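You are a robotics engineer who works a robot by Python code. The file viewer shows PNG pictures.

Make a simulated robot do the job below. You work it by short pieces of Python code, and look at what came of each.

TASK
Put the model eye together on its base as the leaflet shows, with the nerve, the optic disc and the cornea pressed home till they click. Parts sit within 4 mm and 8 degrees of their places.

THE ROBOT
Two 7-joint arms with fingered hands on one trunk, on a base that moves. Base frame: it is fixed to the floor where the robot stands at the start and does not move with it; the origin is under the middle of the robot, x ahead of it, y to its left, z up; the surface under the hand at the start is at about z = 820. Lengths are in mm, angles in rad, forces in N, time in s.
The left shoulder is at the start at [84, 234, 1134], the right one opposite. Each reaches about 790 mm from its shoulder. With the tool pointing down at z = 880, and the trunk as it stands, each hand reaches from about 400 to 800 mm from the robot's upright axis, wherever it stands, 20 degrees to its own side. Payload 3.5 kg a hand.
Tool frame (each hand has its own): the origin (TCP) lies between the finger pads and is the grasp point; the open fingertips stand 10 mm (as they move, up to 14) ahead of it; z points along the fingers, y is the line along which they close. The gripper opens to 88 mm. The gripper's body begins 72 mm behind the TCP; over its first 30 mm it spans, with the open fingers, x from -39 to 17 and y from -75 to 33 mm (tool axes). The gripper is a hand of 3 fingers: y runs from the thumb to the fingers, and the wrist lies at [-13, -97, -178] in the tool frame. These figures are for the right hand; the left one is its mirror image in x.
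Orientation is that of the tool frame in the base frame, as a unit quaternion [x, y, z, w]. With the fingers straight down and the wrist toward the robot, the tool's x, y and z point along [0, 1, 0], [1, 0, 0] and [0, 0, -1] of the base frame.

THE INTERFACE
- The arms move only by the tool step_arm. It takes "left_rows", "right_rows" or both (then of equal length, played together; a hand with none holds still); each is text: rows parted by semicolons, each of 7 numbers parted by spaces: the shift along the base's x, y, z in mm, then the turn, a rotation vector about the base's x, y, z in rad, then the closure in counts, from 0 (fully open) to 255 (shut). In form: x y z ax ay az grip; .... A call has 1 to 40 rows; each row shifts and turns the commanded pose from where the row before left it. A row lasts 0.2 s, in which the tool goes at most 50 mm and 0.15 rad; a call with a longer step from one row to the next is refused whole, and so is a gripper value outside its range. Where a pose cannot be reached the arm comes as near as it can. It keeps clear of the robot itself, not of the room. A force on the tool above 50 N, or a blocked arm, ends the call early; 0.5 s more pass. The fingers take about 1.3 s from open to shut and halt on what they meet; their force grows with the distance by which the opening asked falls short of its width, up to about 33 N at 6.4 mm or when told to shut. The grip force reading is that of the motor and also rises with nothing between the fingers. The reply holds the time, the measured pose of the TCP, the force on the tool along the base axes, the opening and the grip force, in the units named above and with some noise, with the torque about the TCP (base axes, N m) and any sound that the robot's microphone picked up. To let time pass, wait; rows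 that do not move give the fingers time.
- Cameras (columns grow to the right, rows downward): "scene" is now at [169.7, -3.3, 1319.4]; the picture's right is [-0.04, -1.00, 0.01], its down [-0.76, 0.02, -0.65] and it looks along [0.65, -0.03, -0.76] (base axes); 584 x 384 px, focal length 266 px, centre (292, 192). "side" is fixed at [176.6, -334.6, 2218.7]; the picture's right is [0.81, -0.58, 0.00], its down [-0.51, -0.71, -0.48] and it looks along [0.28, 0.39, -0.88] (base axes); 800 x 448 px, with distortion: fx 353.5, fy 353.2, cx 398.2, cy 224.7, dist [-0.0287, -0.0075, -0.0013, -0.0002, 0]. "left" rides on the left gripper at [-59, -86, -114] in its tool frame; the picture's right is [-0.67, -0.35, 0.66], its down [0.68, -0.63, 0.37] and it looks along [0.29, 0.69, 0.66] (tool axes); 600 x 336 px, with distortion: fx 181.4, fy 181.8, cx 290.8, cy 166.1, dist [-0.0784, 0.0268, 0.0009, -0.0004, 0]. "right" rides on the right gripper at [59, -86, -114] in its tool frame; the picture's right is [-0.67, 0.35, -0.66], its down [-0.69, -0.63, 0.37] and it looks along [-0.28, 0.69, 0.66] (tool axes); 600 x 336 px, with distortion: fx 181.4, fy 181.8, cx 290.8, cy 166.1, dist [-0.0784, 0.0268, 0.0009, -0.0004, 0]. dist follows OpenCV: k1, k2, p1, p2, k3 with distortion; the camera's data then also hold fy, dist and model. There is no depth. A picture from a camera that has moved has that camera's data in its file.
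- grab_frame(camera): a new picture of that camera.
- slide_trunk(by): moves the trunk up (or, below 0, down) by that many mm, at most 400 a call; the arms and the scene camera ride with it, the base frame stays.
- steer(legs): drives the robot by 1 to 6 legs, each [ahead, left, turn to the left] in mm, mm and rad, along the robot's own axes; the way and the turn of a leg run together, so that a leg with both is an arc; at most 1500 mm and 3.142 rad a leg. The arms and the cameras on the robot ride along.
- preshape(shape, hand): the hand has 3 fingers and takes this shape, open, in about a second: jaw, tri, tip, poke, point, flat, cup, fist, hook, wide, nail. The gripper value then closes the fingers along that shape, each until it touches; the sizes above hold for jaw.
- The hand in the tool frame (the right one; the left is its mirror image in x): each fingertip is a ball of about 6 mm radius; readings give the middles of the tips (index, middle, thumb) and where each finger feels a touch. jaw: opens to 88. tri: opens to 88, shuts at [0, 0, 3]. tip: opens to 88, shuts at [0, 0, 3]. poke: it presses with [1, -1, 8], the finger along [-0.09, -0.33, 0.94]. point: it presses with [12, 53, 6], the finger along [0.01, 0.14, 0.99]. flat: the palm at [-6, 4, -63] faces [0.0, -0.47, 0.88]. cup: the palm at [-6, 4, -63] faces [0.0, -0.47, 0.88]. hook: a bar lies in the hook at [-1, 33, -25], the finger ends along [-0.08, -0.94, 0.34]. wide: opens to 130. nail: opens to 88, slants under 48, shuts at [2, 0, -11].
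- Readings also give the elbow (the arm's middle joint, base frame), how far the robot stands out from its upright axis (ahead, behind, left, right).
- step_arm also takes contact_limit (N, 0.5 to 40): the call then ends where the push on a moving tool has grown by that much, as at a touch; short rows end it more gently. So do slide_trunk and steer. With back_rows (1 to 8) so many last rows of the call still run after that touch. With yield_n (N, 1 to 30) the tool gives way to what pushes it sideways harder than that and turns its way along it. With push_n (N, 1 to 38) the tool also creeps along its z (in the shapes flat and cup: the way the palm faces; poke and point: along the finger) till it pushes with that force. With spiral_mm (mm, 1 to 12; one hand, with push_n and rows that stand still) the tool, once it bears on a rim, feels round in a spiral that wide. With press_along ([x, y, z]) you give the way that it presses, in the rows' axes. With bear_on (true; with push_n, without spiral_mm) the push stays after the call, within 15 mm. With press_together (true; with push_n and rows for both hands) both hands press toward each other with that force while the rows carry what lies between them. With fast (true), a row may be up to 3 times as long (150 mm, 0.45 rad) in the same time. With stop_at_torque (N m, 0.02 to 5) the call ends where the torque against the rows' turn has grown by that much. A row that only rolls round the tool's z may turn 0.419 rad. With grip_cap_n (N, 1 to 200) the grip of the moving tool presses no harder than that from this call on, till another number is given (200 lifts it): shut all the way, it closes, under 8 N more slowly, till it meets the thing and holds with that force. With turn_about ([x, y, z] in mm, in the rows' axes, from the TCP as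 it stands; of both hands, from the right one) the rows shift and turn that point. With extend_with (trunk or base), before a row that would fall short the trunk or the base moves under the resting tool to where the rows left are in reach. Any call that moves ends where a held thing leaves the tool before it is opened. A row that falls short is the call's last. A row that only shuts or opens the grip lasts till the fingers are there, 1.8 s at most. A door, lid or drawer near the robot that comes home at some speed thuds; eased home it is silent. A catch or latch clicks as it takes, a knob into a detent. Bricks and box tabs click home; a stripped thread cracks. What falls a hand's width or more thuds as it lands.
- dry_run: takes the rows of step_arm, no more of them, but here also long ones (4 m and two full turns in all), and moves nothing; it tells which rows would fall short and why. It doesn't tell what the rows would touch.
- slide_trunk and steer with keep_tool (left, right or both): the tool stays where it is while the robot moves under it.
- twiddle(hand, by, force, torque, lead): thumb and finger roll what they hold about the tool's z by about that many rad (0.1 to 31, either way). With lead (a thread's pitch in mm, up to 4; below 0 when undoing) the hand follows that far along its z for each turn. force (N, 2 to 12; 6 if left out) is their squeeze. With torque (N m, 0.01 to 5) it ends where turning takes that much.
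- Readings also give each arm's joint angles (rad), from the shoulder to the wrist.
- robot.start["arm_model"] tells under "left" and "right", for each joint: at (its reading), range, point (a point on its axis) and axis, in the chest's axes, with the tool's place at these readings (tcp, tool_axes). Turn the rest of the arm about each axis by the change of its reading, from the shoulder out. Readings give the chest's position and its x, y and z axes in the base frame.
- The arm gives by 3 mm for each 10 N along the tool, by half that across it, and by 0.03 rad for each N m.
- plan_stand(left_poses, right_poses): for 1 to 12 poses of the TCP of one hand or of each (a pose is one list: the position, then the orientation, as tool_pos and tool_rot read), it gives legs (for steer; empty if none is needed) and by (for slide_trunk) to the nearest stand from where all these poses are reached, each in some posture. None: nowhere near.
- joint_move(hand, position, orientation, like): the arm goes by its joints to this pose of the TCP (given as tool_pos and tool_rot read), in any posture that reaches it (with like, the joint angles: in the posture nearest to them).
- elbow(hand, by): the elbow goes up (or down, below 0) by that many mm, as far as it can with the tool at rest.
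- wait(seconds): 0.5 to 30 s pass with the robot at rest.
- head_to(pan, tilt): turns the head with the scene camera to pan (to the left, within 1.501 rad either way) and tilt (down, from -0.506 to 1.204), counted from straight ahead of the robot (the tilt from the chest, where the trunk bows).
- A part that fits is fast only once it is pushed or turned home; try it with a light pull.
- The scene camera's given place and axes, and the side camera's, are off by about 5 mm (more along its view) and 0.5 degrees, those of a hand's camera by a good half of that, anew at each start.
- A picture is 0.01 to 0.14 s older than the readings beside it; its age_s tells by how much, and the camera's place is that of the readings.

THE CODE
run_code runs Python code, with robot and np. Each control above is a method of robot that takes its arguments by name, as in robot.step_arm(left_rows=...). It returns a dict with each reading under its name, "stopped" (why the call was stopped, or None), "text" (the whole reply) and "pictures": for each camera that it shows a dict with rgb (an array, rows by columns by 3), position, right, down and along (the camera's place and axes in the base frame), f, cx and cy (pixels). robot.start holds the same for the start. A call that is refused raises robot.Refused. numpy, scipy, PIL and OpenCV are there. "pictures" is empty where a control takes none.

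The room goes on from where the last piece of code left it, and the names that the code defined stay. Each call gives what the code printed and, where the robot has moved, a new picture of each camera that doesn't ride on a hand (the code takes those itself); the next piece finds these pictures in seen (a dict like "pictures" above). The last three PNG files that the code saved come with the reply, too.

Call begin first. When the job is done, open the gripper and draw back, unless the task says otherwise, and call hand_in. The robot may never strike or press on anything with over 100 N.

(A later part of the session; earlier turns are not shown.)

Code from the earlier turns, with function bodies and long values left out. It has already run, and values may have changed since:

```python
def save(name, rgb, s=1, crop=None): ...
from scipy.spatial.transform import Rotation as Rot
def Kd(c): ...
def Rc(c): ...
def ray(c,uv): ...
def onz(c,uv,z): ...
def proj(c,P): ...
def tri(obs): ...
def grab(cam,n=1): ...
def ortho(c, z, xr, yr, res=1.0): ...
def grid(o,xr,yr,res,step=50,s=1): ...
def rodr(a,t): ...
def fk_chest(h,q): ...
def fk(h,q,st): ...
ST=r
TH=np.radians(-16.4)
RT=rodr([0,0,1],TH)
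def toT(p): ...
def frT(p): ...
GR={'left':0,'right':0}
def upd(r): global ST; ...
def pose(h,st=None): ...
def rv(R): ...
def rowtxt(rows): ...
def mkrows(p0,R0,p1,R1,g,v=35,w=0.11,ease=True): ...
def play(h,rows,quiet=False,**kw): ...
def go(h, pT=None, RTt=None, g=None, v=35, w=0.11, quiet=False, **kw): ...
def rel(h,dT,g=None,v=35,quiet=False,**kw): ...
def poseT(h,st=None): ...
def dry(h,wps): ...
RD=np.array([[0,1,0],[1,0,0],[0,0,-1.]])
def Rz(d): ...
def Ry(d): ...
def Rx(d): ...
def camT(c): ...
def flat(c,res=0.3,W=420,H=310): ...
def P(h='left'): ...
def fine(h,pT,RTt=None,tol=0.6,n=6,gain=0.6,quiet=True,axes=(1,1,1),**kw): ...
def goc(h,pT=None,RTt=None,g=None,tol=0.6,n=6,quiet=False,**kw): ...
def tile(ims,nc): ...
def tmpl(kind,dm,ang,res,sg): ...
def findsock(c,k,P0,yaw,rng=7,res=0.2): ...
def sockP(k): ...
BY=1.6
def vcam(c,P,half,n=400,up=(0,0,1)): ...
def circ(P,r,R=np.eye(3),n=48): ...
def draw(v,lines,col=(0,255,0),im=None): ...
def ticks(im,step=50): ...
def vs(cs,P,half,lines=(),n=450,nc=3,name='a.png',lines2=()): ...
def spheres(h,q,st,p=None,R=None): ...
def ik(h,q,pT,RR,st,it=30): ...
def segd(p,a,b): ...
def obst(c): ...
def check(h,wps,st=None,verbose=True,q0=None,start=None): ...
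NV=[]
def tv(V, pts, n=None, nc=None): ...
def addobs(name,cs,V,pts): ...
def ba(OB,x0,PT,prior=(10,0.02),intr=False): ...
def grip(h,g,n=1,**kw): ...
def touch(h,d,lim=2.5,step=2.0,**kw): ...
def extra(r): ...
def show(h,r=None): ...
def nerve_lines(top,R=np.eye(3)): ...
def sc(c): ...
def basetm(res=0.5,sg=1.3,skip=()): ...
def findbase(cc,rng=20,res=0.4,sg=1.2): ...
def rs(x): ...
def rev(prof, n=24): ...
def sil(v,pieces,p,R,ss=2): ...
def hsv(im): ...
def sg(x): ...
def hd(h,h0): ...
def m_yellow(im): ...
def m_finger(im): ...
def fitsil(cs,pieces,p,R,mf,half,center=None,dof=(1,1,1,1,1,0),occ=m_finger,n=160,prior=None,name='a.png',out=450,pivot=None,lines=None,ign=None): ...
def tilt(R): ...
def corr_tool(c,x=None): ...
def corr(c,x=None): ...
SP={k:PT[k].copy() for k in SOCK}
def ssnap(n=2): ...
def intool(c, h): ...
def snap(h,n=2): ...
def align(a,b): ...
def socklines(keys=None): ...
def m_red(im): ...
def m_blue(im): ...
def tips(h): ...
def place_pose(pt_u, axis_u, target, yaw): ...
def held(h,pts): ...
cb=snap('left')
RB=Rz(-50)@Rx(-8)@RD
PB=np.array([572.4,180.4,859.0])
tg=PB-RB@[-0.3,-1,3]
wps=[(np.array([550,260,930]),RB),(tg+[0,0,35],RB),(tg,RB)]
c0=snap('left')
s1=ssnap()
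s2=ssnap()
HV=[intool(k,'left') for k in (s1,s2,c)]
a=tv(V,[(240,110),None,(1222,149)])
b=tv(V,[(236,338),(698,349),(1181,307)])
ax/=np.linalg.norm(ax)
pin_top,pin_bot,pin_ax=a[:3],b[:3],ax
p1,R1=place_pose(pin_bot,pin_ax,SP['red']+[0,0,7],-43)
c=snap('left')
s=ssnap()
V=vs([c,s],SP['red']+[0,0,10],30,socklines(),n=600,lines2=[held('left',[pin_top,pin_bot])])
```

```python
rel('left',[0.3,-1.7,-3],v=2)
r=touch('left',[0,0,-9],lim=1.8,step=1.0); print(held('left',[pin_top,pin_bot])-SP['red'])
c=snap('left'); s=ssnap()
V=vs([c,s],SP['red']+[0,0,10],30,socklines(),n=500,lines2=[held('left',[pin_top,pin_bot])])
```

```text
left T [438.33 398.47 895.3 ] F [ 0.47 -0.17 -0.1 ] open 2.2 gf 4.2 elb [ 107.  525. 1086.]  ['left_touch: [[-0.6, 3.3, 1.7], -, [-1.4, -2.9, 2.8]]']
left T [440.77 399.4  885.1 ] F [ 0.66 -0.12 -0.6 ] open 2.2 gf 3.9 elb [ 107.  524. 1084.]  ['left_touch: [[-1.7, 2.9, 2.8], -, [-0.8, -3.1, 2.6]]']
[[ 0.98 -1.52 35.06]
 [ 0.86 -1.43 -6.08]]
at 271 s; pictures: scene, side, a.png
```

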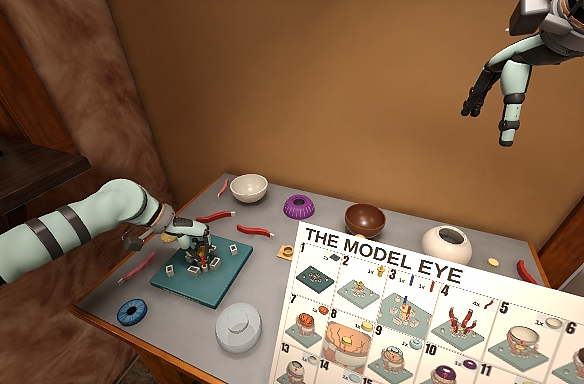

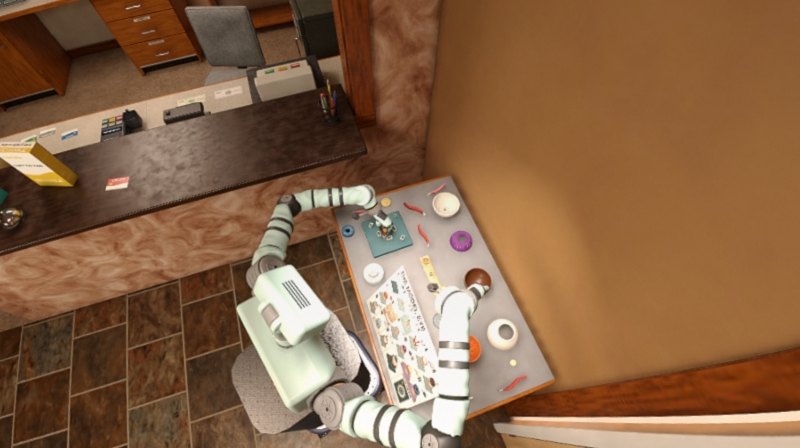

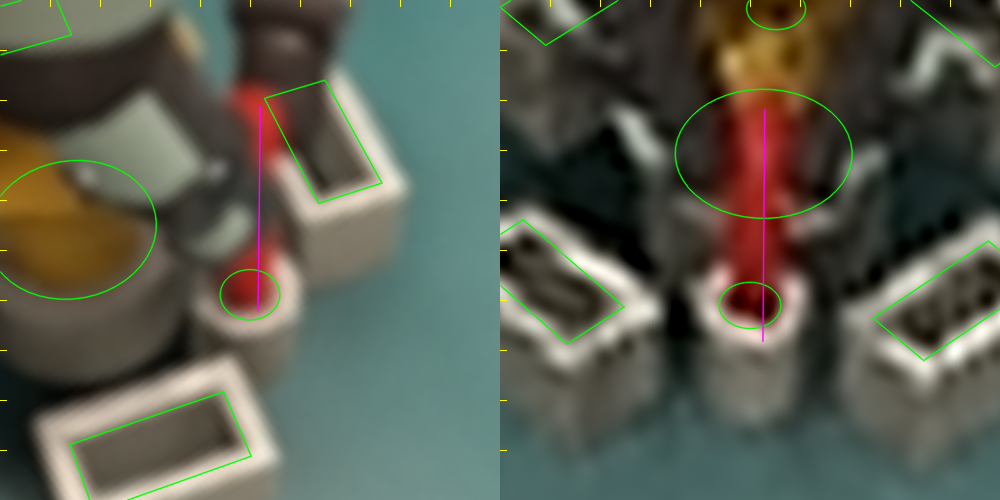

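```python
r=touch('left',[-0.5,0.5,-13],lim=2,step=1.0); print(held('left',[pin_top,pin_bot])-SP['red'])
grip('left',190,n=2); show('left'); rel('left',[-2,-2,45],v=8)
upd(robot.preshape(shape='jaw',hand='left')); GR['left']=0; grip('left',190)
MV=[]
for p,R in [([470,470,930],Rz(0)@RD),([590,450,900],Rz(-10)@RD),([630,440,885],Rz(-20)@RD),([610,570,890],Rz(10)@RD),([600,500,880],Rz(-60)@RD)]:
    o=check('left',[(p,R)]); 
    if o[0][0]>0.004 or min(v[0] for v in o[0][1].values())<25: print('skip'); continue
    go('left',p,R); upd(robot.wait(seconds=0.5)); MV.append(snap('left'))
vs(MV[:2],SP['C']+[0,0,15],50,n=450,name='b.png')
save('a.png',tile([grid(ortho(corr(c_),828,(550,680),(280,580),0.4),(550,680),(280,580),0.4,20) for c_ in MV],2))
```

```text
left T [439.58 399.88 875.6 ] F [-0.23 -0.28  0.8 ] open 2.3 gf 4.6 elb [ 104.  525. 1079.] STOP stopped in row 13 (left hand): the force on the tool changed by as much as was asked; the commanded pose now lies on the row's line, as far along as t ['left_touch: [[-0.8, 4.1, 2.9], -, [-1.2, -2.8, 2.7]]']
[[ -0.21  -1.03  25.56]
 [ -0.32  -0.94 -15.58]]
left T [438.58 399.38 875.8 ] F [0.15 0.56 0.3 ] open 21.7 gf 0.0 elb [ 104.  525. 1079.]  ['left_mean force: [0.13, -0.06, 0.12]', 'right_mean force: [-0.19, 0.26, -0.03]']
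left T [436.74 398.21 920.5 ] F [ 0.57 -0.87  0.6 ] open 21.8 gf 0.1 elb [ 105.  528. 1104.]  
[470. 470. 930.] ik 0.000 {} elb [  92.  536. 1136.] q [ 1.12  1.31 -1.01  1.64  1.57 -1.01  0.65]
left T [470.8  470.89 932.3 ] F [-0.11 -0.34 -0.2 ] open 21.7 gf 0.0 elb [  91.  535. 1137.]  
[590. 450. 900.] ik 0.000 {} elb [ 211.  460. 1094.] q [ 1.27  0.83 -0.97  0.93  1.73 -1.05  0.1 ]
left T [590.81 449.19 899.2 ] F [-0.37  0.2  -0.1 ] open 21.9 gf 0.1 elb [ 210.  460. 1098.]  
[630. 440. 885.] ik 0.050 {} elb [ 282.  360. 1111.] q [ 1.46  0.47 -0.86  0.14  1.98 -1.14 -0.57]
skip
[610. 570. 890.] ik 1.472 {} elb [ 307.  251. 1121.] q [ 1.61  0.13 -1.13  0.03  1.7  -0.88  0.16]
skip
[600. 500. 880.] ik 2.363 {} elb [ 232.  423. 1061.] q [ 1.19  0.59 -0.11  0.55  1.81 -1.97 -0.82]
skip
at 285 s; pictures: scene, side, b.png, a.png
```

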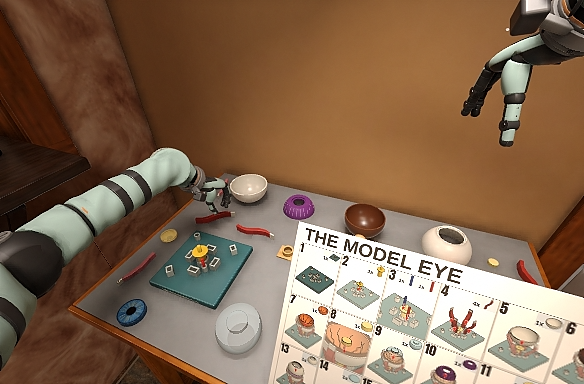

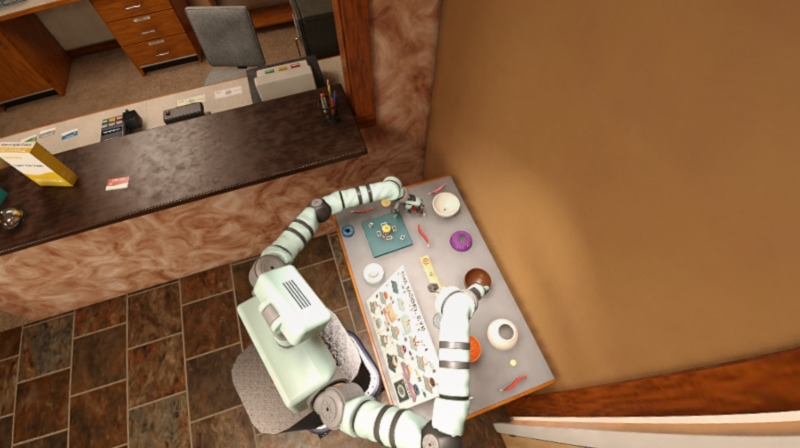

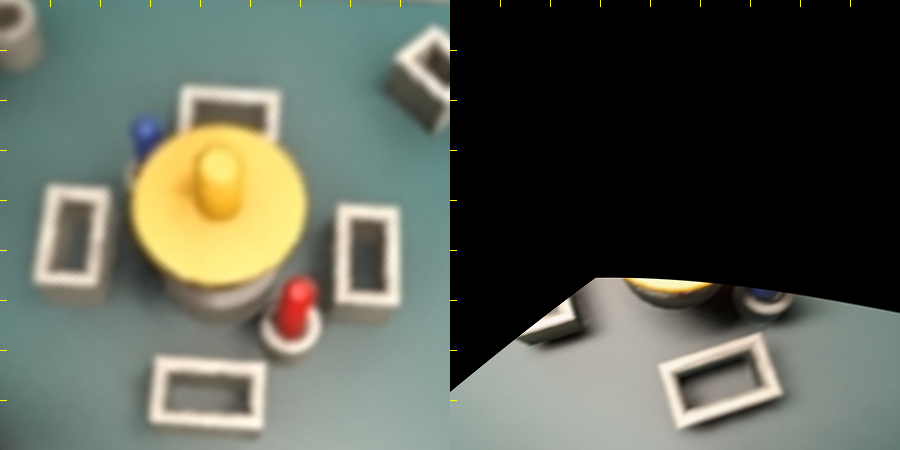

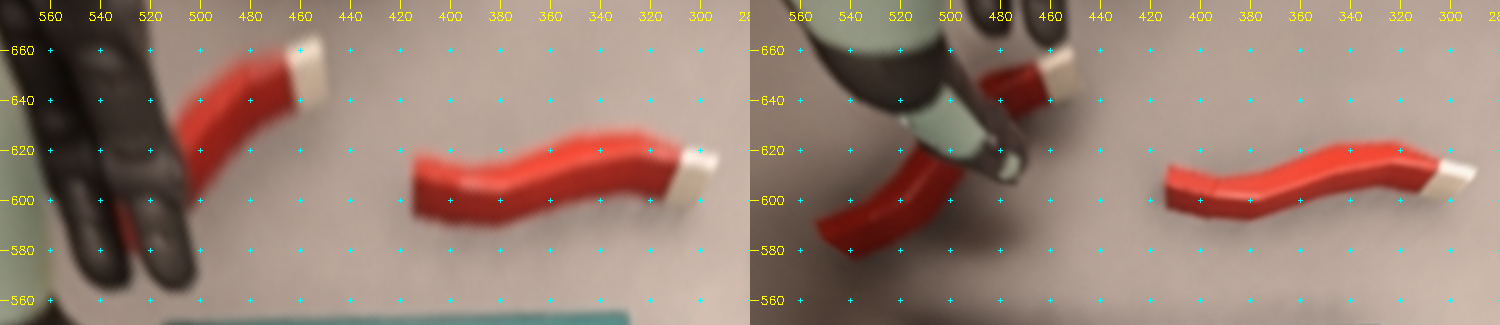

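```python
go('left',[450,380,1050],Rz(-10)@RD,quiet=True)
upd(robot.head_to(pan=-0.28,tilt=1.2)); s=ssnap(1); d=camT(grab('side',3))
save('a.png',s['rgb'],1.6); save('b.png',d['rgb'],4,(210,240,460,448))
print(ST['stands out'])
print(robot.plan_stand(left_poses=[list(frT([755,567,830]))+list(Rot.from_matrix(RT@RD).as_quat())])['text'])
```

```text
[589.0, 230.0, 549.0, 502.0]
legs: [[150.0, 150.0, 0.0], [0.0, 0.0, -0.262]]
by: -100.0
at 288 s; pictures: scene, side, a.png, b.png
```

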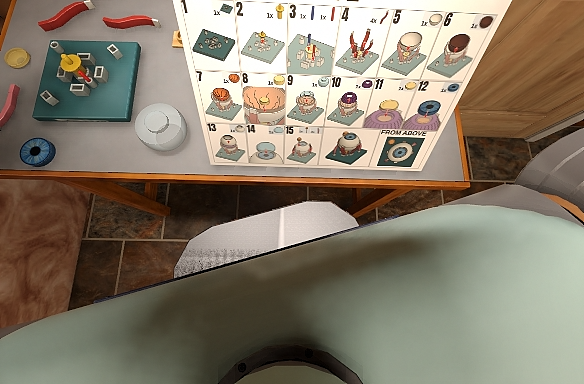

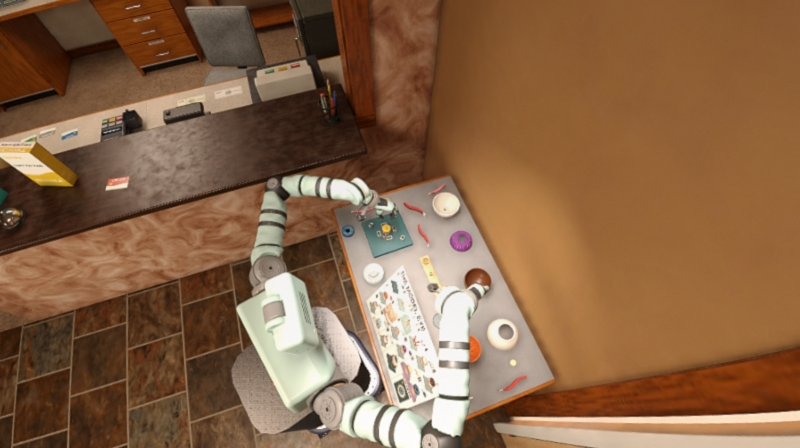

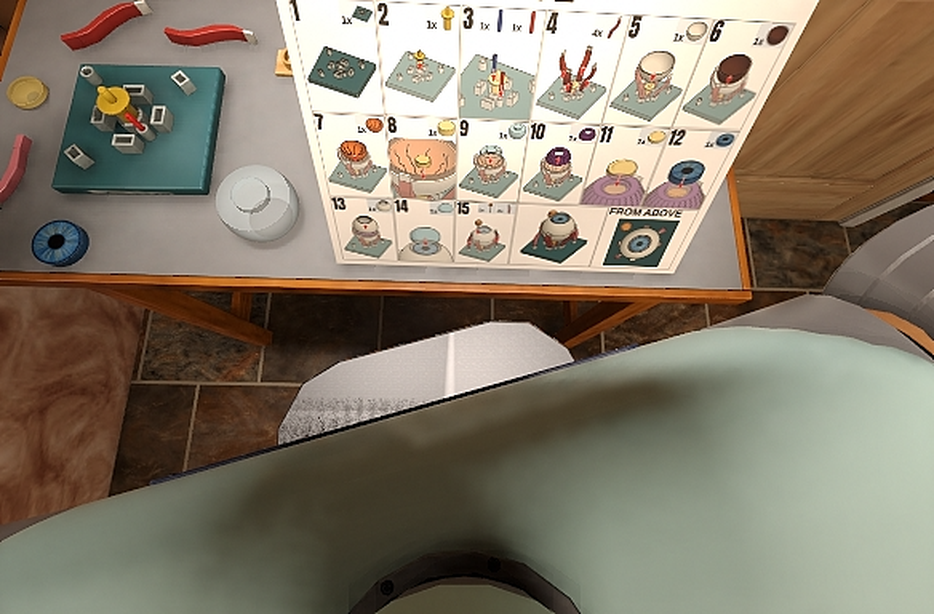

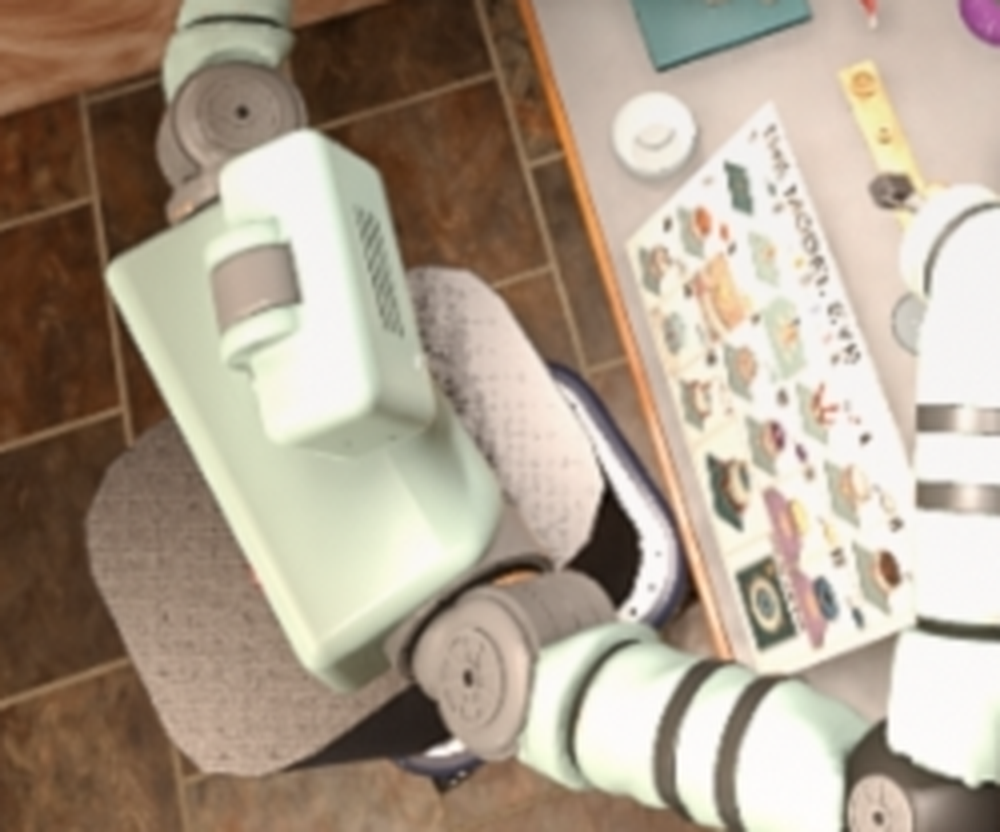

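```python
cs=corr(s)
for a,b in [((530,323),(603,490)),((487,322),(590,440)),((322,370),(470,270)),((297,392),(425,267))]:
    P_,e=tri([(cs,np.array(a)/1.6),(d,np.array(b)/4+[210,240])]); print(P_,frT(P_),e)
print(onz(cs,np.array([[270,345],[562,345],[240,320]])/1.6,0))
print(frT(onz(d,np.array([[680,560],[560,368],[450,780]])/4+[210,240],150)))
print(onz(cs,np.array([[0,285],[750,302],[135,440],[110,520]])/1.6,800), onz(cs,np.array([[135,400],[110,520]])/1.6,0))
```

```text
[197.14 -69.37 892.47] [ 169.53 -122.21  892.47] [5.13 5.13]
[197.65 -24.42 892.72] [182.71 -79.23 892.72] [4.79 4.79]
[140.21 118.59 998.29] [167.99  74.18 998.29] [5.67 5.67]
[ 118.78   98.22 1105.1 ] [ 141.68   60.69 1105.1 ] [5.52 5.52]
[[ 295.94  575.3     0.  ]
 [ 316.16 -333.06    0.  ]
 [ 372.15  676.82    0.  ]]
[[ 193.73 -142.4   150.  ]
 [ 198.34  168.99  150.  ]
 [-192.42 -188.35  150.  ]]
[[ 252.14  574.64  800.  ]
 [ 255.4  -374.4   800.  ]
 [  71.63  376.91  800.  ]
 [ -13.1   387.42  800.  ]] [[ 123.73  947.86    0.  ]
 [-202.41  952.41    0.  ]]
at 288 s; pictures: none, as the robot has not moved
```

```python
def robT():
    x,y,a=ST['robot x, y, heading']; return np.r_[toT([x,y,0])[:2],np.degrees(a-TH)]
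print(robT())
r=upd(robot.steer(legs=[[0,0,TH],[0,70,0]],contact_limit=10)); print(r['stopped'],robT(),extra(r))
upd(robot.head_to(pan=0.0,tilt=1.2)); s=ssnap(1); save('a.png',s['rgb'],1.6)
upd(robot.head_to(pan=0.35,tilt=0.65)); s=ssnap(2); print(findbase(corr(s)),SP['C'])
show('left');show('right')
```

```text
[ 1.46  1.06 16.34]
None [ 3.63 70.18  0.07] []
(array([456.48, 418.  , 859.  ]), np.float32(0.6553873)) [455.68 417.6  857.5 ]
left T [ 537.89  307.06 1048.3 ] F [ 0.69  0.83 -0.4 ] open 21.9 gf 0.1 elb [ 242.  554. 1189.]  
right T [ 517.28 -142.13 1230.5 ] F [-0.84 -0.35  0.8 ] open 87.8 gf 0.0 elb [ 220. -358. 1347.]
at 295 s; pictures: scene, side, a.png
```

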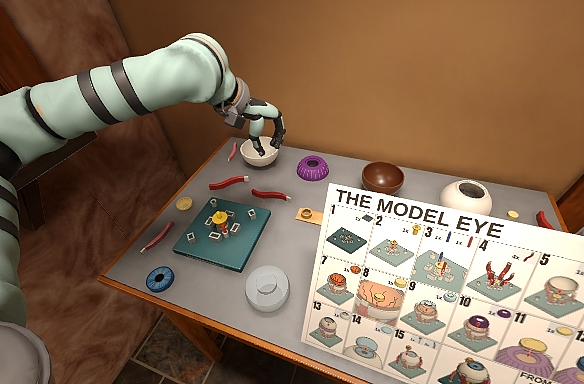

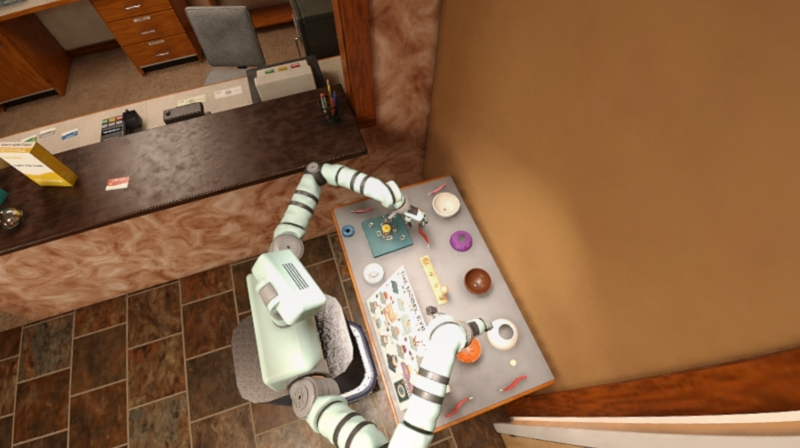

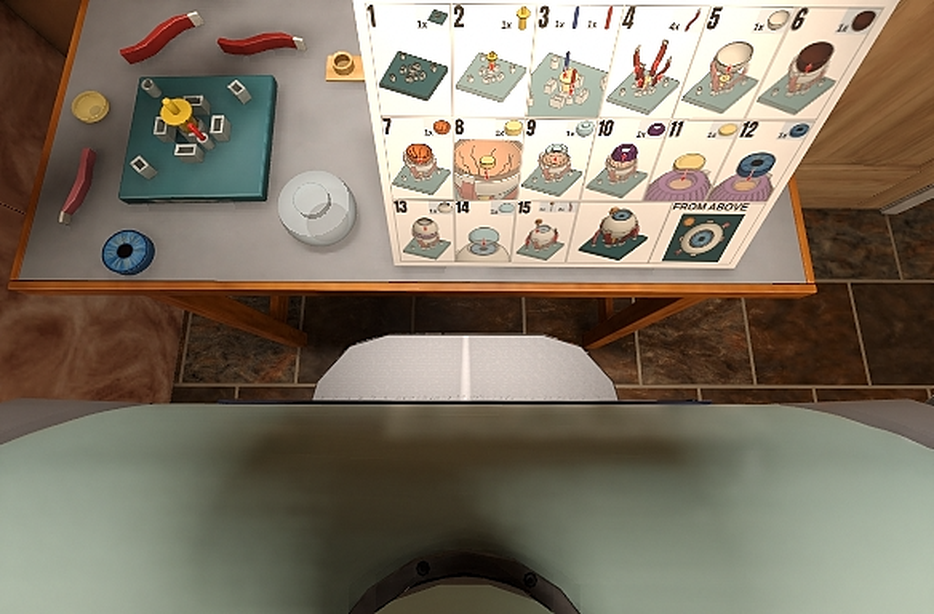

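```python
r=upd(robot.steer(legs=[[20,0,0]],contact_limit=10)); print(r['stopped'],robT(),extra(r))
def safe(h,wps,mn=22,verbose=False):
    o=check(h,wps,verbose=verbose)
    ok=all(e<0.004 and min(v[0] for k,v in b.items() if k!='table')>=mn and b['table'][0]>8 for e,b,q in o)
    if not ok and not verbose: check(h,wps)
    return ok
for p,R in [([680,420,880],Rz(-10)@RD),([640,440,885],Rz(-60)@RD),([670,580,890],Rz(10)@RD),([590,560,880],Rz(10)@RD)]:
    if not safe('left',[(p,R)]): print('skip'); continue
    go('left',p,R); upd(robot.wait(seconds=0.5)); MV.append(snap('left'))
save('a.png',tile([grid(ortho(corr(c_),836,(550,680),(280,580),0.4),(550,680),(280,580),0.4,20) for c_ in MV],2))
```

```text
None [21.83 68.55  0.01] []
left T [682.34 420.15 881.  ] F [ 0.35 -0.84  0.6 ] open 21.8 gf 0.0 elb [ 306.  513. 1098.]  ['left_touch: [-, [12.5, 16.7, 9.4], -]']
left T [640.09 438.67 884.7 ] F [-0.38 -0.84  0.3 ] open 22.0 gf 0.1 elb [ 313.  497. 1082.]  
left T [670.47 581.25 890.1 ] F [-0.09 -0.76  0.  ] open 22.0 gf 0.0 elb [ 287.  529. 1110.]  
left T [589.9  559.62 881.1 ] F [ 0.04  0.22 -0.1 ] open 22.0 gf 0.1 elb [ 214.  585. 1143.]
at 308 s; pictures: scene, side, a.png
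```

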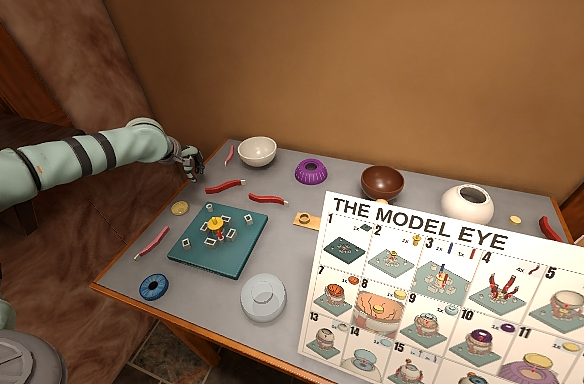

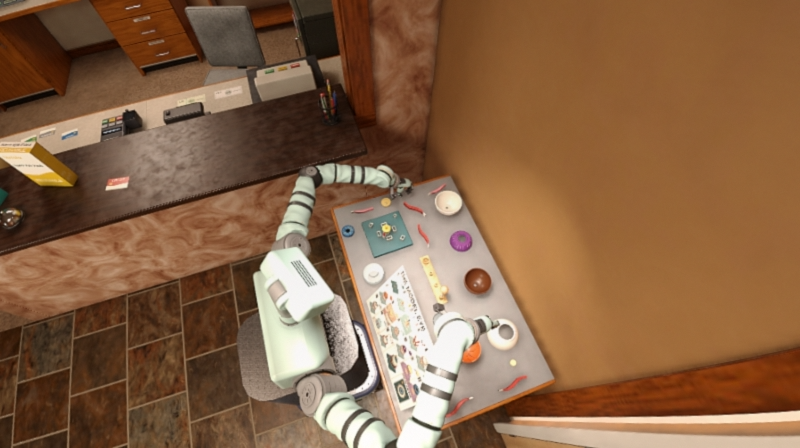

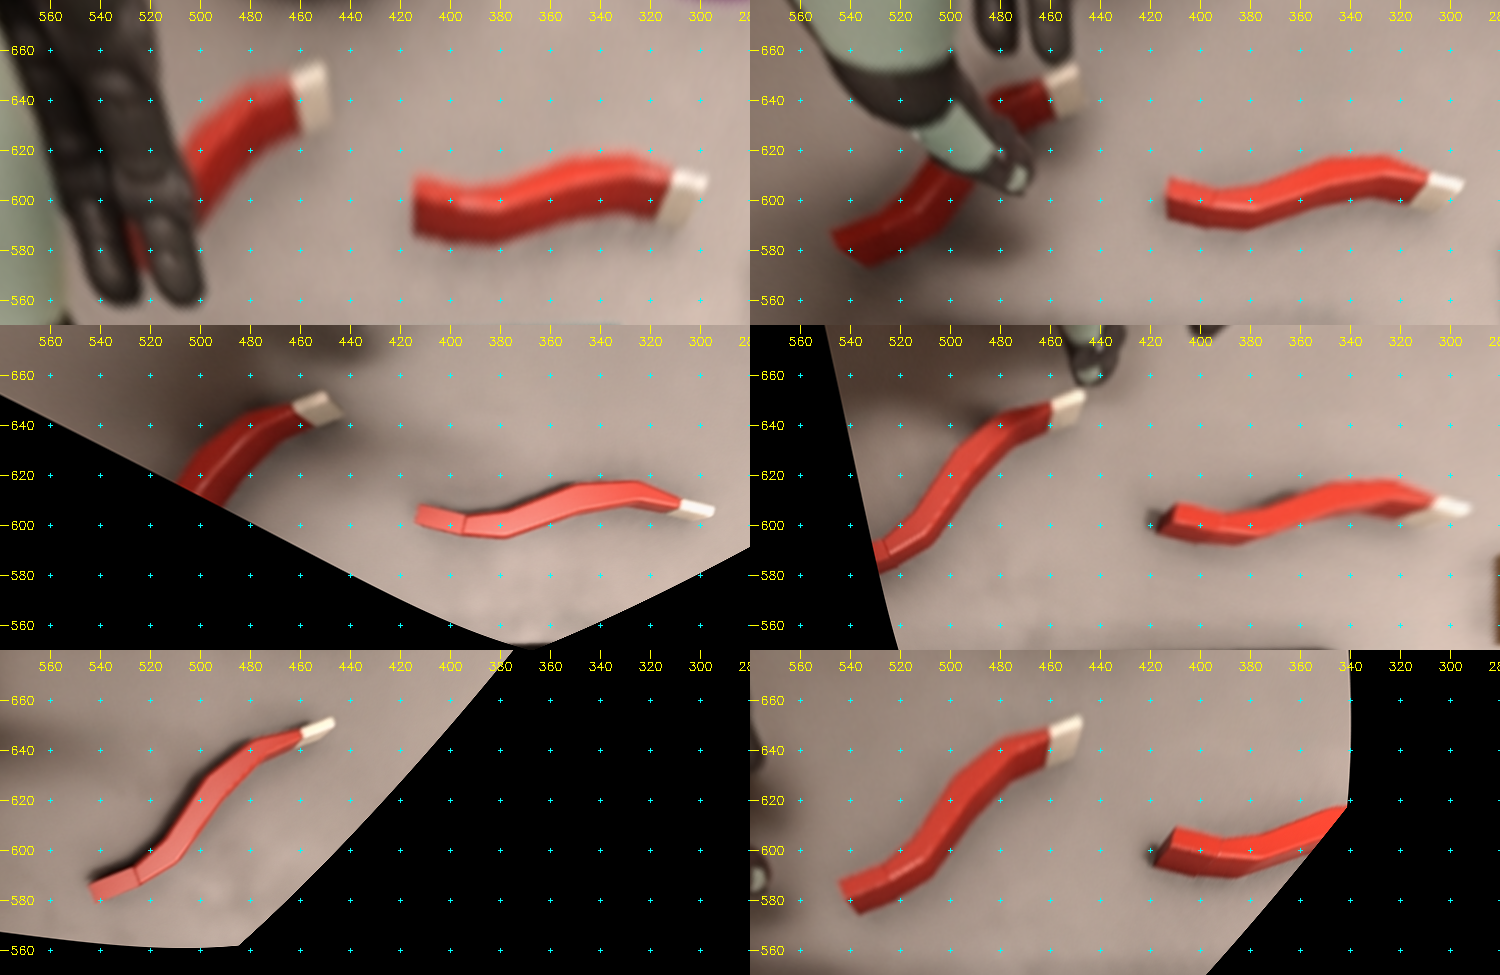

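```python
OBJ={'wbowl':[755,450,60,880],'purple':[742,265,50,855],'brown':[728,68,55,875],'dome':[728,-150,60,877],'retina':[580,-155,50,870],'gland':[570,72,19,953],
     'vit':[340,255,47,870],'iris':[290,490,30,835],'nerve':[455.7,417.6,20,900],'sock':[455.7,417.6,88,861]}
SKIP=set()
_obst=obst
def obst(c):
    D=_obst(c)
    for k,(u,v,r_,z) in OBJ.items():
        if k in SKIP: continue
        D[k]=np.hypot(max(0,np.hypot(c[0]-u,c[1]-v)-r_),max(0,c[2]-z))
    return D
_sph=spheres
OPEN={'left':None,'right':None}
def spheres(h,q,st,p=None,R=None):
    S=_sph(h,q,st,p,R); pf,Rf,_,_=fk(h,q,st); pf=toT(pf); Rf=RT.T@Rf; s=-1 if h=='left' else 1
    o=(OPEN[h] if OPEN[h] is not None else st[h+'_opening'])/2+6
    for f in [(5,o,3,7),(-9,o,3,7),(0,-o,3,7),(5,o*0.7+18,-25,9),(-10,o*0.7+18,-25,9),(0,-o*0.55-17,-25,10),(0,-o*0.2-25,-52,15)]:
        S.append((pf+Rf@[f[0]*s,f[1],f[2]],f[3],'finger'))
    return S
def check(h,wps,st=None,verbose=True,q0=None,start=None,show_below=40):
    st=st or ST; q=np.array(st[h+'_joint angles']) if q0 is None else q0; p0,R0=start or poseT(h,st); out=[]
    off=toT(fk(h,st[h+'_joint angles'],st)[0])-poseT(h,st)[0]
    for p1,R1 in wps:
        p1=np.array(p1,float); a=rv(R1@R0.T); n=int(max(np.linalg.norm(p1-p0)/20,np.linalg.norm(a)/0.12))+1; best={}; em=0
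        for t in np.linspace(0,1,n+1)[1:]:
            p=p0+(p1-p0)*t; R=Rot.from_rotvec(a*t).as_matrix()@R0
            q,e=ik(h,q,p+off,R,st); em=max(em,e)
            for c,r_,nm in spheres(h,q,st):
                for k,d in obst(c-off).items():
                    if k=='table' and nm=='finger': k='ftable'
                    if k not in best or d-r_<best[k][0]: best[k]=(round(d-r_),nm)
        p0,R0=p1,R1
        if verbose: print(p1.round(),'ik %.3f'%em,{k:v for k,v in best.items() if v[0]<show_below},'elb',toT(fk(h,q,st)[2][3]).round(),'q',q)
        out.append((em,best,q))
    return out
def safe(h,wps,mn=20,mo=8,verbose=False):
    o=check(h,wps,verbose=verbose)
    ok=all(e<0.004 and all(v[0]>=(mo if k in OBJ or k=='table' else -3 if k=='ftable' else mn) for k,v in b.items()) for e,b,q in o)
    if not ok and not verbose: check(h,wps)
    return ok
def path(h,wps,mn=20,mo=8,**kw):
    assert safe(h,wps,mn,mo),'unsafe'
    for i,(p,R) in enumerate(wps):
        r=go(h,p,R,quiet=i<len(wps)-1,**kw)
        assert not r['stopped']
    return r
save('a.png',grid(ortho(corr(MV[2]),836,(585,630),(285,425),0.1),(585,630),(285,425),0.1,10))
save('b.png',grid(ortho(corr(MV[4]),836,(570,660),(435,555),0.1),(570,660),(435,555),0.1,10))
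```

```text
at 308 s; pictures: a.png, b.png
```

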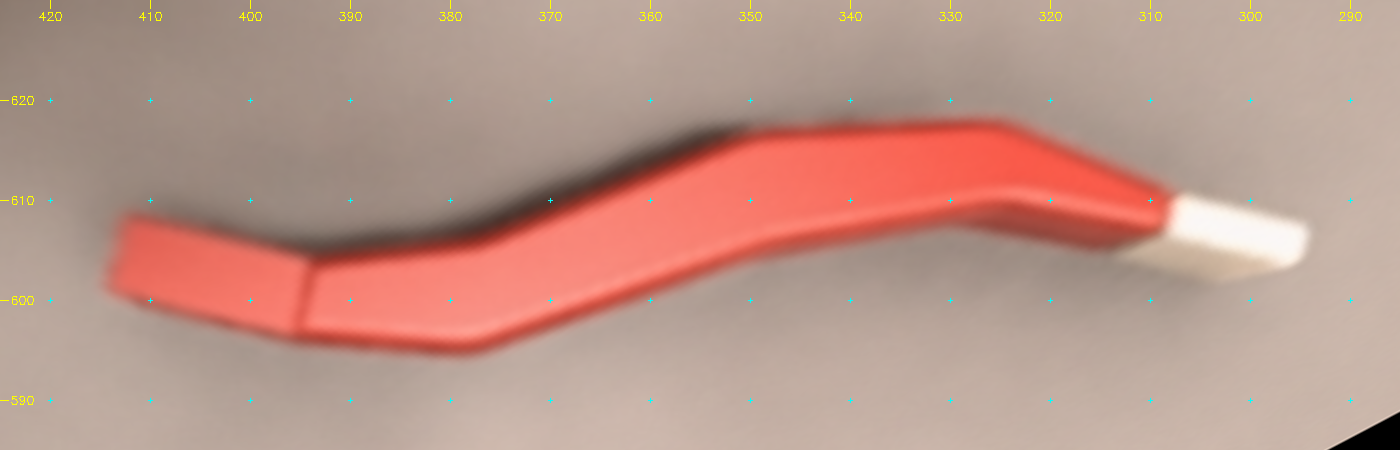

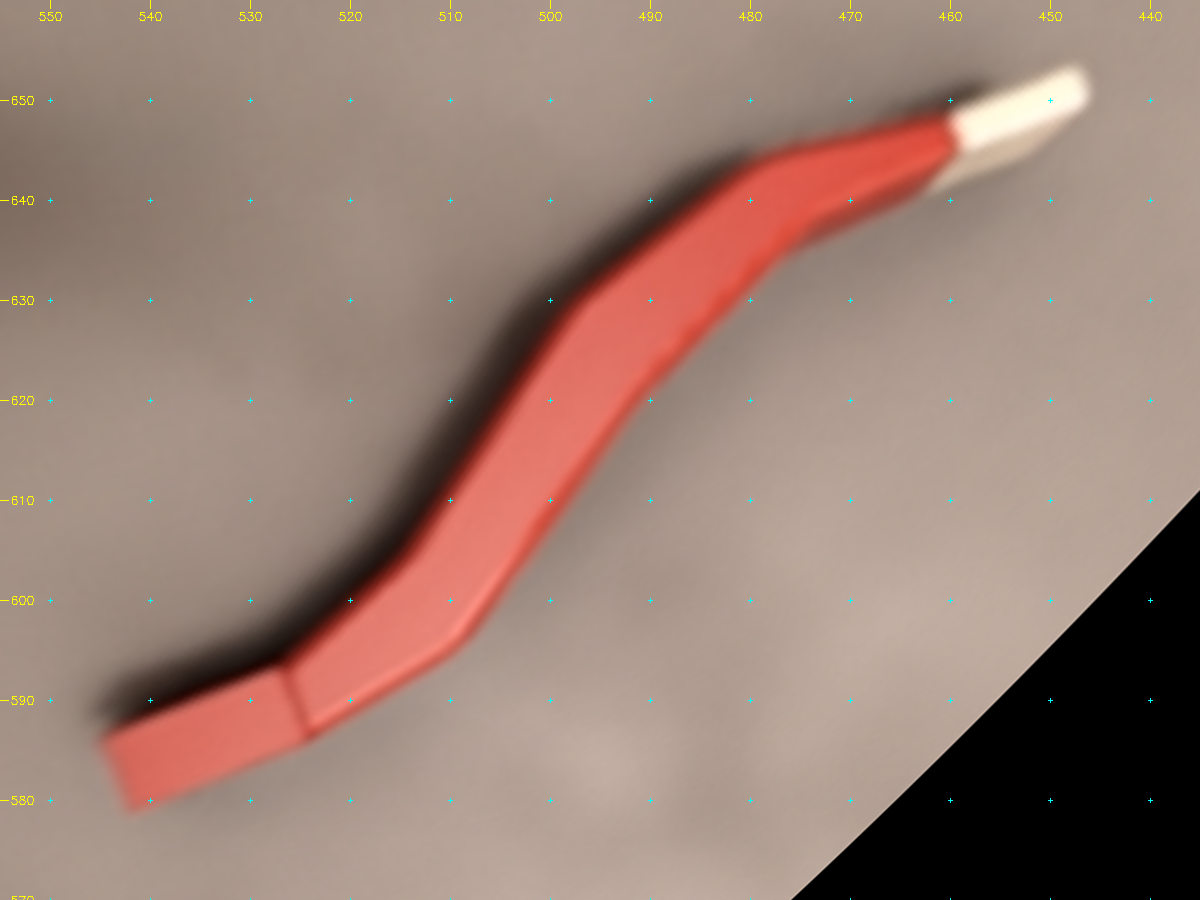

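```python
MO=np.array([(4,0),(4,19),(9.9,35.4),(26.9,58.5),(34.1,82.5),(31.2,101.5),(31.4,115)]); MI=np.array([(-4,0),(-4,19),(-0.8,37.1),(16.3,62.7),(26.5,84.9),(27.2,101.3),(27.5,115)])
def strip(O,I,w):
    return [np.array([[a[0],y,a[1]] for a in (O[i],O[i+1],I[i],I[i+1]) for y in (-w/2,w/2)],float) for i in range(len(O)-1)]
def striplines(O,I,w,p,R):
    L=[np.array([[a[0],y,a[1]] for a in np.vstack([O,I[::-1],O[:1]])]) for y in (-w/2,w/2)]
    L+=[np.array([[a[0],-w/2,a[1]],[a[0],w/2,a[1]]]) for a in (O[0],I[0],O[-1],I[-1],O[-2],I[-2])]
    return [l@R.T+p for l in L]
def lying(az):
    # az: heading of the foot's axis; the width axis points up
    z=Rz(az)@[1,0,0]; y=np.array([0,0,1.]); return np.c_[np.cross(y,z),y,z]
def m_red2(im):
    h,s,v=hsv(im); return sg((s-0.42)/0.03)*sg((12-hd(h,4))/1.5)
for w in (18,):
    MUS=strip(MO,MI,w)
    pm,Rm=fitsil([MV[1],MV[2],MV[3],MV[0],NV[1],NV[0]],MUS[:5],[604.7,413.3,820+w/2],lying(-104),m_red2,70,center=np.array([606,356,828.]),dof=(1,1,0,0,0,1),pivot=[15,0,55],n=200,name=None)
    print(pm,np.degrees(np.arctan2(Rm[1,2],Rm[0,2])))
    vs([MV[1],MV[2],MV[3],MV[0],NV[1],NV[0]],[606,356,828.],68,striplines(MO,MI,w,pm,Rm),n=480)
save('b.png',grid(ortho(corr(MV[1]),859.7,(478,502),(400,436),0.05),(478,502),(400,436),0.05,5))
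```

```text
[605.38 414.86 829.  ] -104.35476281071304
at 308 s; pictures: a.png, b.png
```

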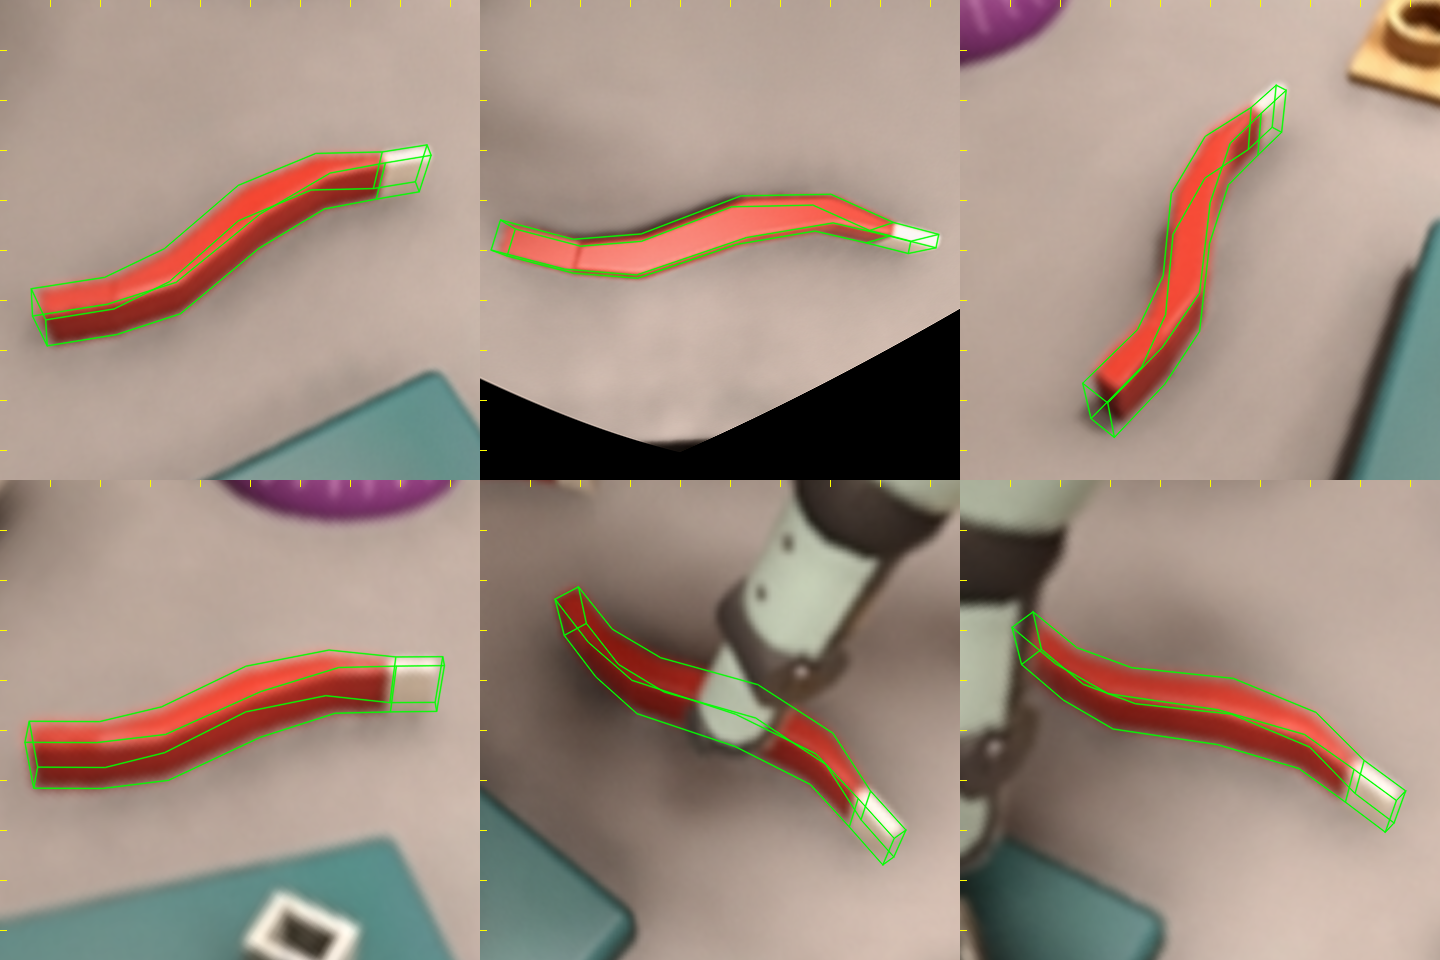

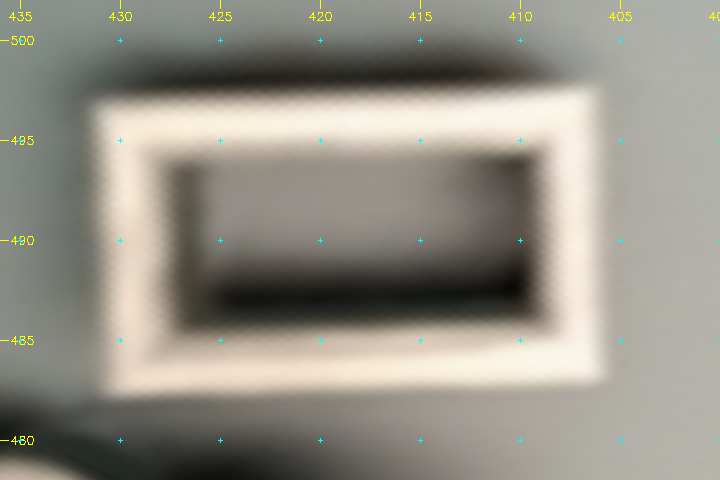

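```python
MO=MO*[0.99,0.985]; MI=MI*[0.99,0.985]; MW=17.5; MUS=strip(MO,MI,MW)
def fitlying(cs,p,az,name='a.png'):
    R=lying(az); ctr=np.array(p)+R@[16,0,57]
    pm,Rm=fitsil(cs,MUS[:5],[p[0],p[1],820+MW/2],R,m_red2,70,center=ctr,dof=(1,1,0,0,0,1),pivot=[15,0,55],n=200,name=None)
    print(pm,np.degrees(np.arctan2(Rm[1,2],Rm[0,2])))
    if name: vs(cs,ctr,68,striplines(MO,MI,MW,pm,Rm),n=400,name=name)
    return pm,Rm
M2=fitlying([MV[1],MV[2],MV[3],MV[0]],[605,414,829],-104,None)
M1=fitlying([MV[3],MV[4],MV[5]],[582.5,543.5,829],-69)
def mgrasp(alpha,sgn=1,dy=1.2,zc=71.0,xc=25.7,beta=20.5):
    b=np.radians(beta); a=np.radians(alpha); n=np.array([np.cos(b),0,-np.sin(b)]); t=np.array([np.sin(b),0,np.cos(b)]); ym=np.array([0,1.,0])
    y=sgn*n; z=-np.cos(a)*ym-np.sin(a)*t; Rg=np.c_[np.cross(y,z),y,z]
    return np.array([xc,dy,zc])-Rg@[0,0,2.7],Rg
def comp(A,B): return A[0]+A[1]@B[0],A[1]@B[1]
def inv(A): return -A[1].T@A[0],A[1].T
PHI={'N':0,'W':90,'S':180,'E':-90}
def mplace(k,dz=0): return np.r_[SP[k][:2],840+dz],Rz(PHI[k]+BY)
G=mgrasp(25)
def up(A,d): return A[0]+np.array([0,0,d]),A[1]
for M_,k in ((M2,'N'),(M1,'W')):
    pk=comp(M_,G); pl=comp(mplace(k),G); mid=(np.array([500,400,1020.]),pl[1])
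    wps=[up(pk,110),up(pk,40),pk,up(pk,130),mid,up(pl,60),pl]; print(k); check('left',wps); print(dry('left',wps)['text'])
```

```text
[605.4  413.45 828.75] -104.30535915832382
[583.66 543.25 828.75] -68.95442625476659
N
[613. 337. 942.] ik 0.000 {} elb [ 337.  483. 1137.] q [ 1.39  1.   -1.22  1.69  1.33 -1.85  1.58]
[613. 337. 872.] ik 0.002 {} elb [ 336.  477. 1101.] q [ 1.28  0.93 -1.27  1.63  1.16 -1.73  1.58]
[613. 337. 832.] ik 0.001 {'ftable': (1, 'finger')} elb [ 336.  470. 1081.] q [ 1.23  0.89 -1.31  1.57  1.07 -1.65  1.58]
[613. 337. 962.] ik 0.002 {'ftable': (19, 'finger')} elb [ 336.  485. 1147.] q [ 1.41  1.02 -1.21  1.7   1.38 -1.89  1.57]
[ 500.  400. 1020.] ik 0.000 {} elb [ 144.  605. 1170.] q [ 0.52  1.66 -0.55  1.72  2.85 -0.9   0.6 ]
[516. 423. 972.] ik 0.000 {'counter': (33, 'wrist')} elb [ 159.  603. 1130.] q [ 0.54  1.53 -0.59  1.55  2.82 -0.97  0.53]
[516. 423. 912.] ik 0.002 {'counter': (31, 'upper'), 'nerve': (22, 'finger'), 'sock': (29, 'finger')} elb [ 165.  597. 1093.] q [ 0.49  1.41 -0.62  1.48  2.78 -0.95  0.42]
every row is in reach
left fingertips at the last pose, as now bent (base frame): [[630.0, 252.0, 908.0], [628.0, 259.0, 897.0], [598.0, 262.0, 916.0]]
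W
[634. 485. 942.] ik 0.001 {} elb [ 336.  484. 1143.] q [ 1.41  1.01 -1.25  1.22  1.47 -1.96  1.75]
[634. 485. 872.] ik 0.002 {'wbowl': (32, 'finger')} elb [ 339.  475. 1109.] q [ 1.31  0.94 -1.29  1.15  1.34 -1.81  1.74]
[634. 485. 832.] ik 0.001 {'wbowl': (19, 'knuckle'), 'ftable': (1, 'finger')} elb [ 341.  464. 1089.] q [ 1.26  0.88 -1.31  1.07  1.27 -1.71  1.72]
[634. 485. 962.] ik 0.002 {'wbowl': (28, 'knuckle'), 'ftable': (19, 'finger')} elb [ 336.  486. 1152.] q [ 1.43  1.03 -1.24  1.23  1.5  -2.    1.75]
[ 500.  400. 1020.] ik 0.191 {'table': (24, 'upper')} elb [191. 397. 876.] q [ 0.42  0.32  0.06  2.44  0.62 -2.39  3.  ]
[450. 479. 972.] ik 0.000 {'table': (36, 'upper')} elb [ 69. 474. 887.] q [ 0.02  0.55  0.25  2.49  0.65 -1.94  2.9 ]
[450. 479. 912.] ik 0.000 {'nerve': (23, 'finger'), 'sock': (29, 'finger')} elb [ 29. 472. 890.] q [-0.11  0.55  0.13  2.39  0.4  -1.63  2.89]
every row is in reach
left fingertips at the last pose, as now bent (base frame): [[576.0, 348.0, 908.0], [569.0, 345.0, 897.0], [566.0, 315.0, 916.0]]
at 308 s; pictures: scene, side, a.png
```

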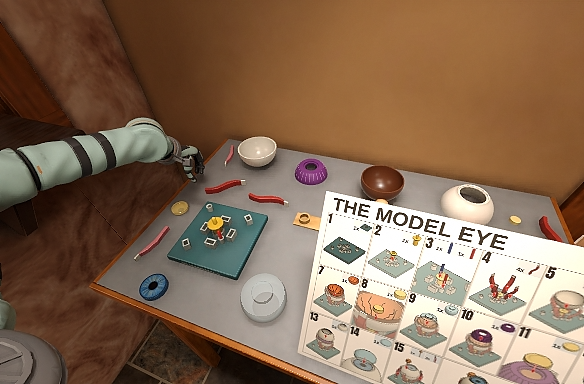

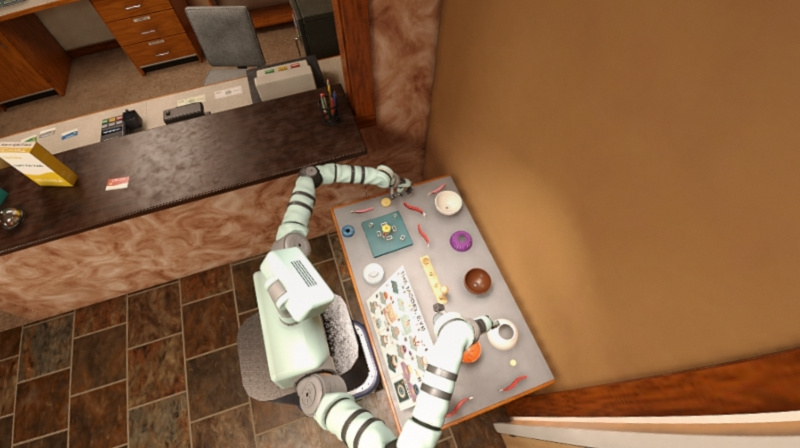

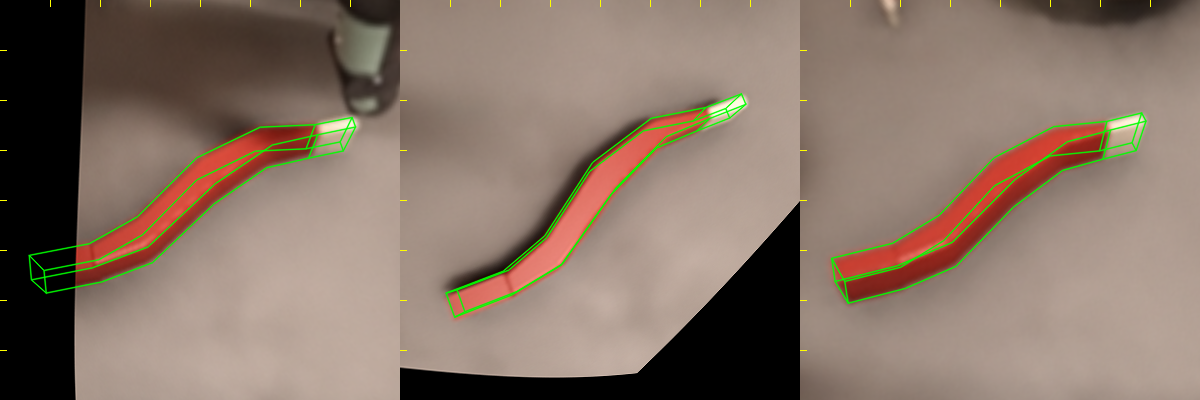

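```python
pk=comp(M2,G); grip('left',170,n=2)
rel('left',[0,0,70],quiet=True)
path('left',[up(pk,110),up(pk,30)]); fine('left',*up(pk,30),n=2)
c0=snap('left')
go('left',*pk,v=5,contact_limit=3); upd(robot.wait(seconds=0.5)); print(pk[0],ST['left_fingertips'])
c=snap('left')
V=vs([c0,c],pk[0],45,striplines(MO,MI,MW,*M2),n=500,lines2=[[t] for t in tips('left')])
```

```text
left T [612.47 336.31 861.2 ] F [ 0.49  0.46 -0.5 ] open 27.5 gf 0.2 elb [ 338.  476. 1092.]  
left T [611.2  336.35 832.4 ] F [ 0.59 -0.24 -0.3 ] open 27.5 gf 0.0 elb [ 338.  474. 1076.] STOP stopped in row 8 (left hand): the force on the tool changed by as much as was asked; the commanded pose now lies on the row's line, as far along as th 
[612.88 337.16 832.4 ] [[-5.2, 19.7, 2.7], [9.8, 20.1, 2.8], [0.2, -20.5, 3.3]]
at 317 s; pictures: scene, side, a.png
```

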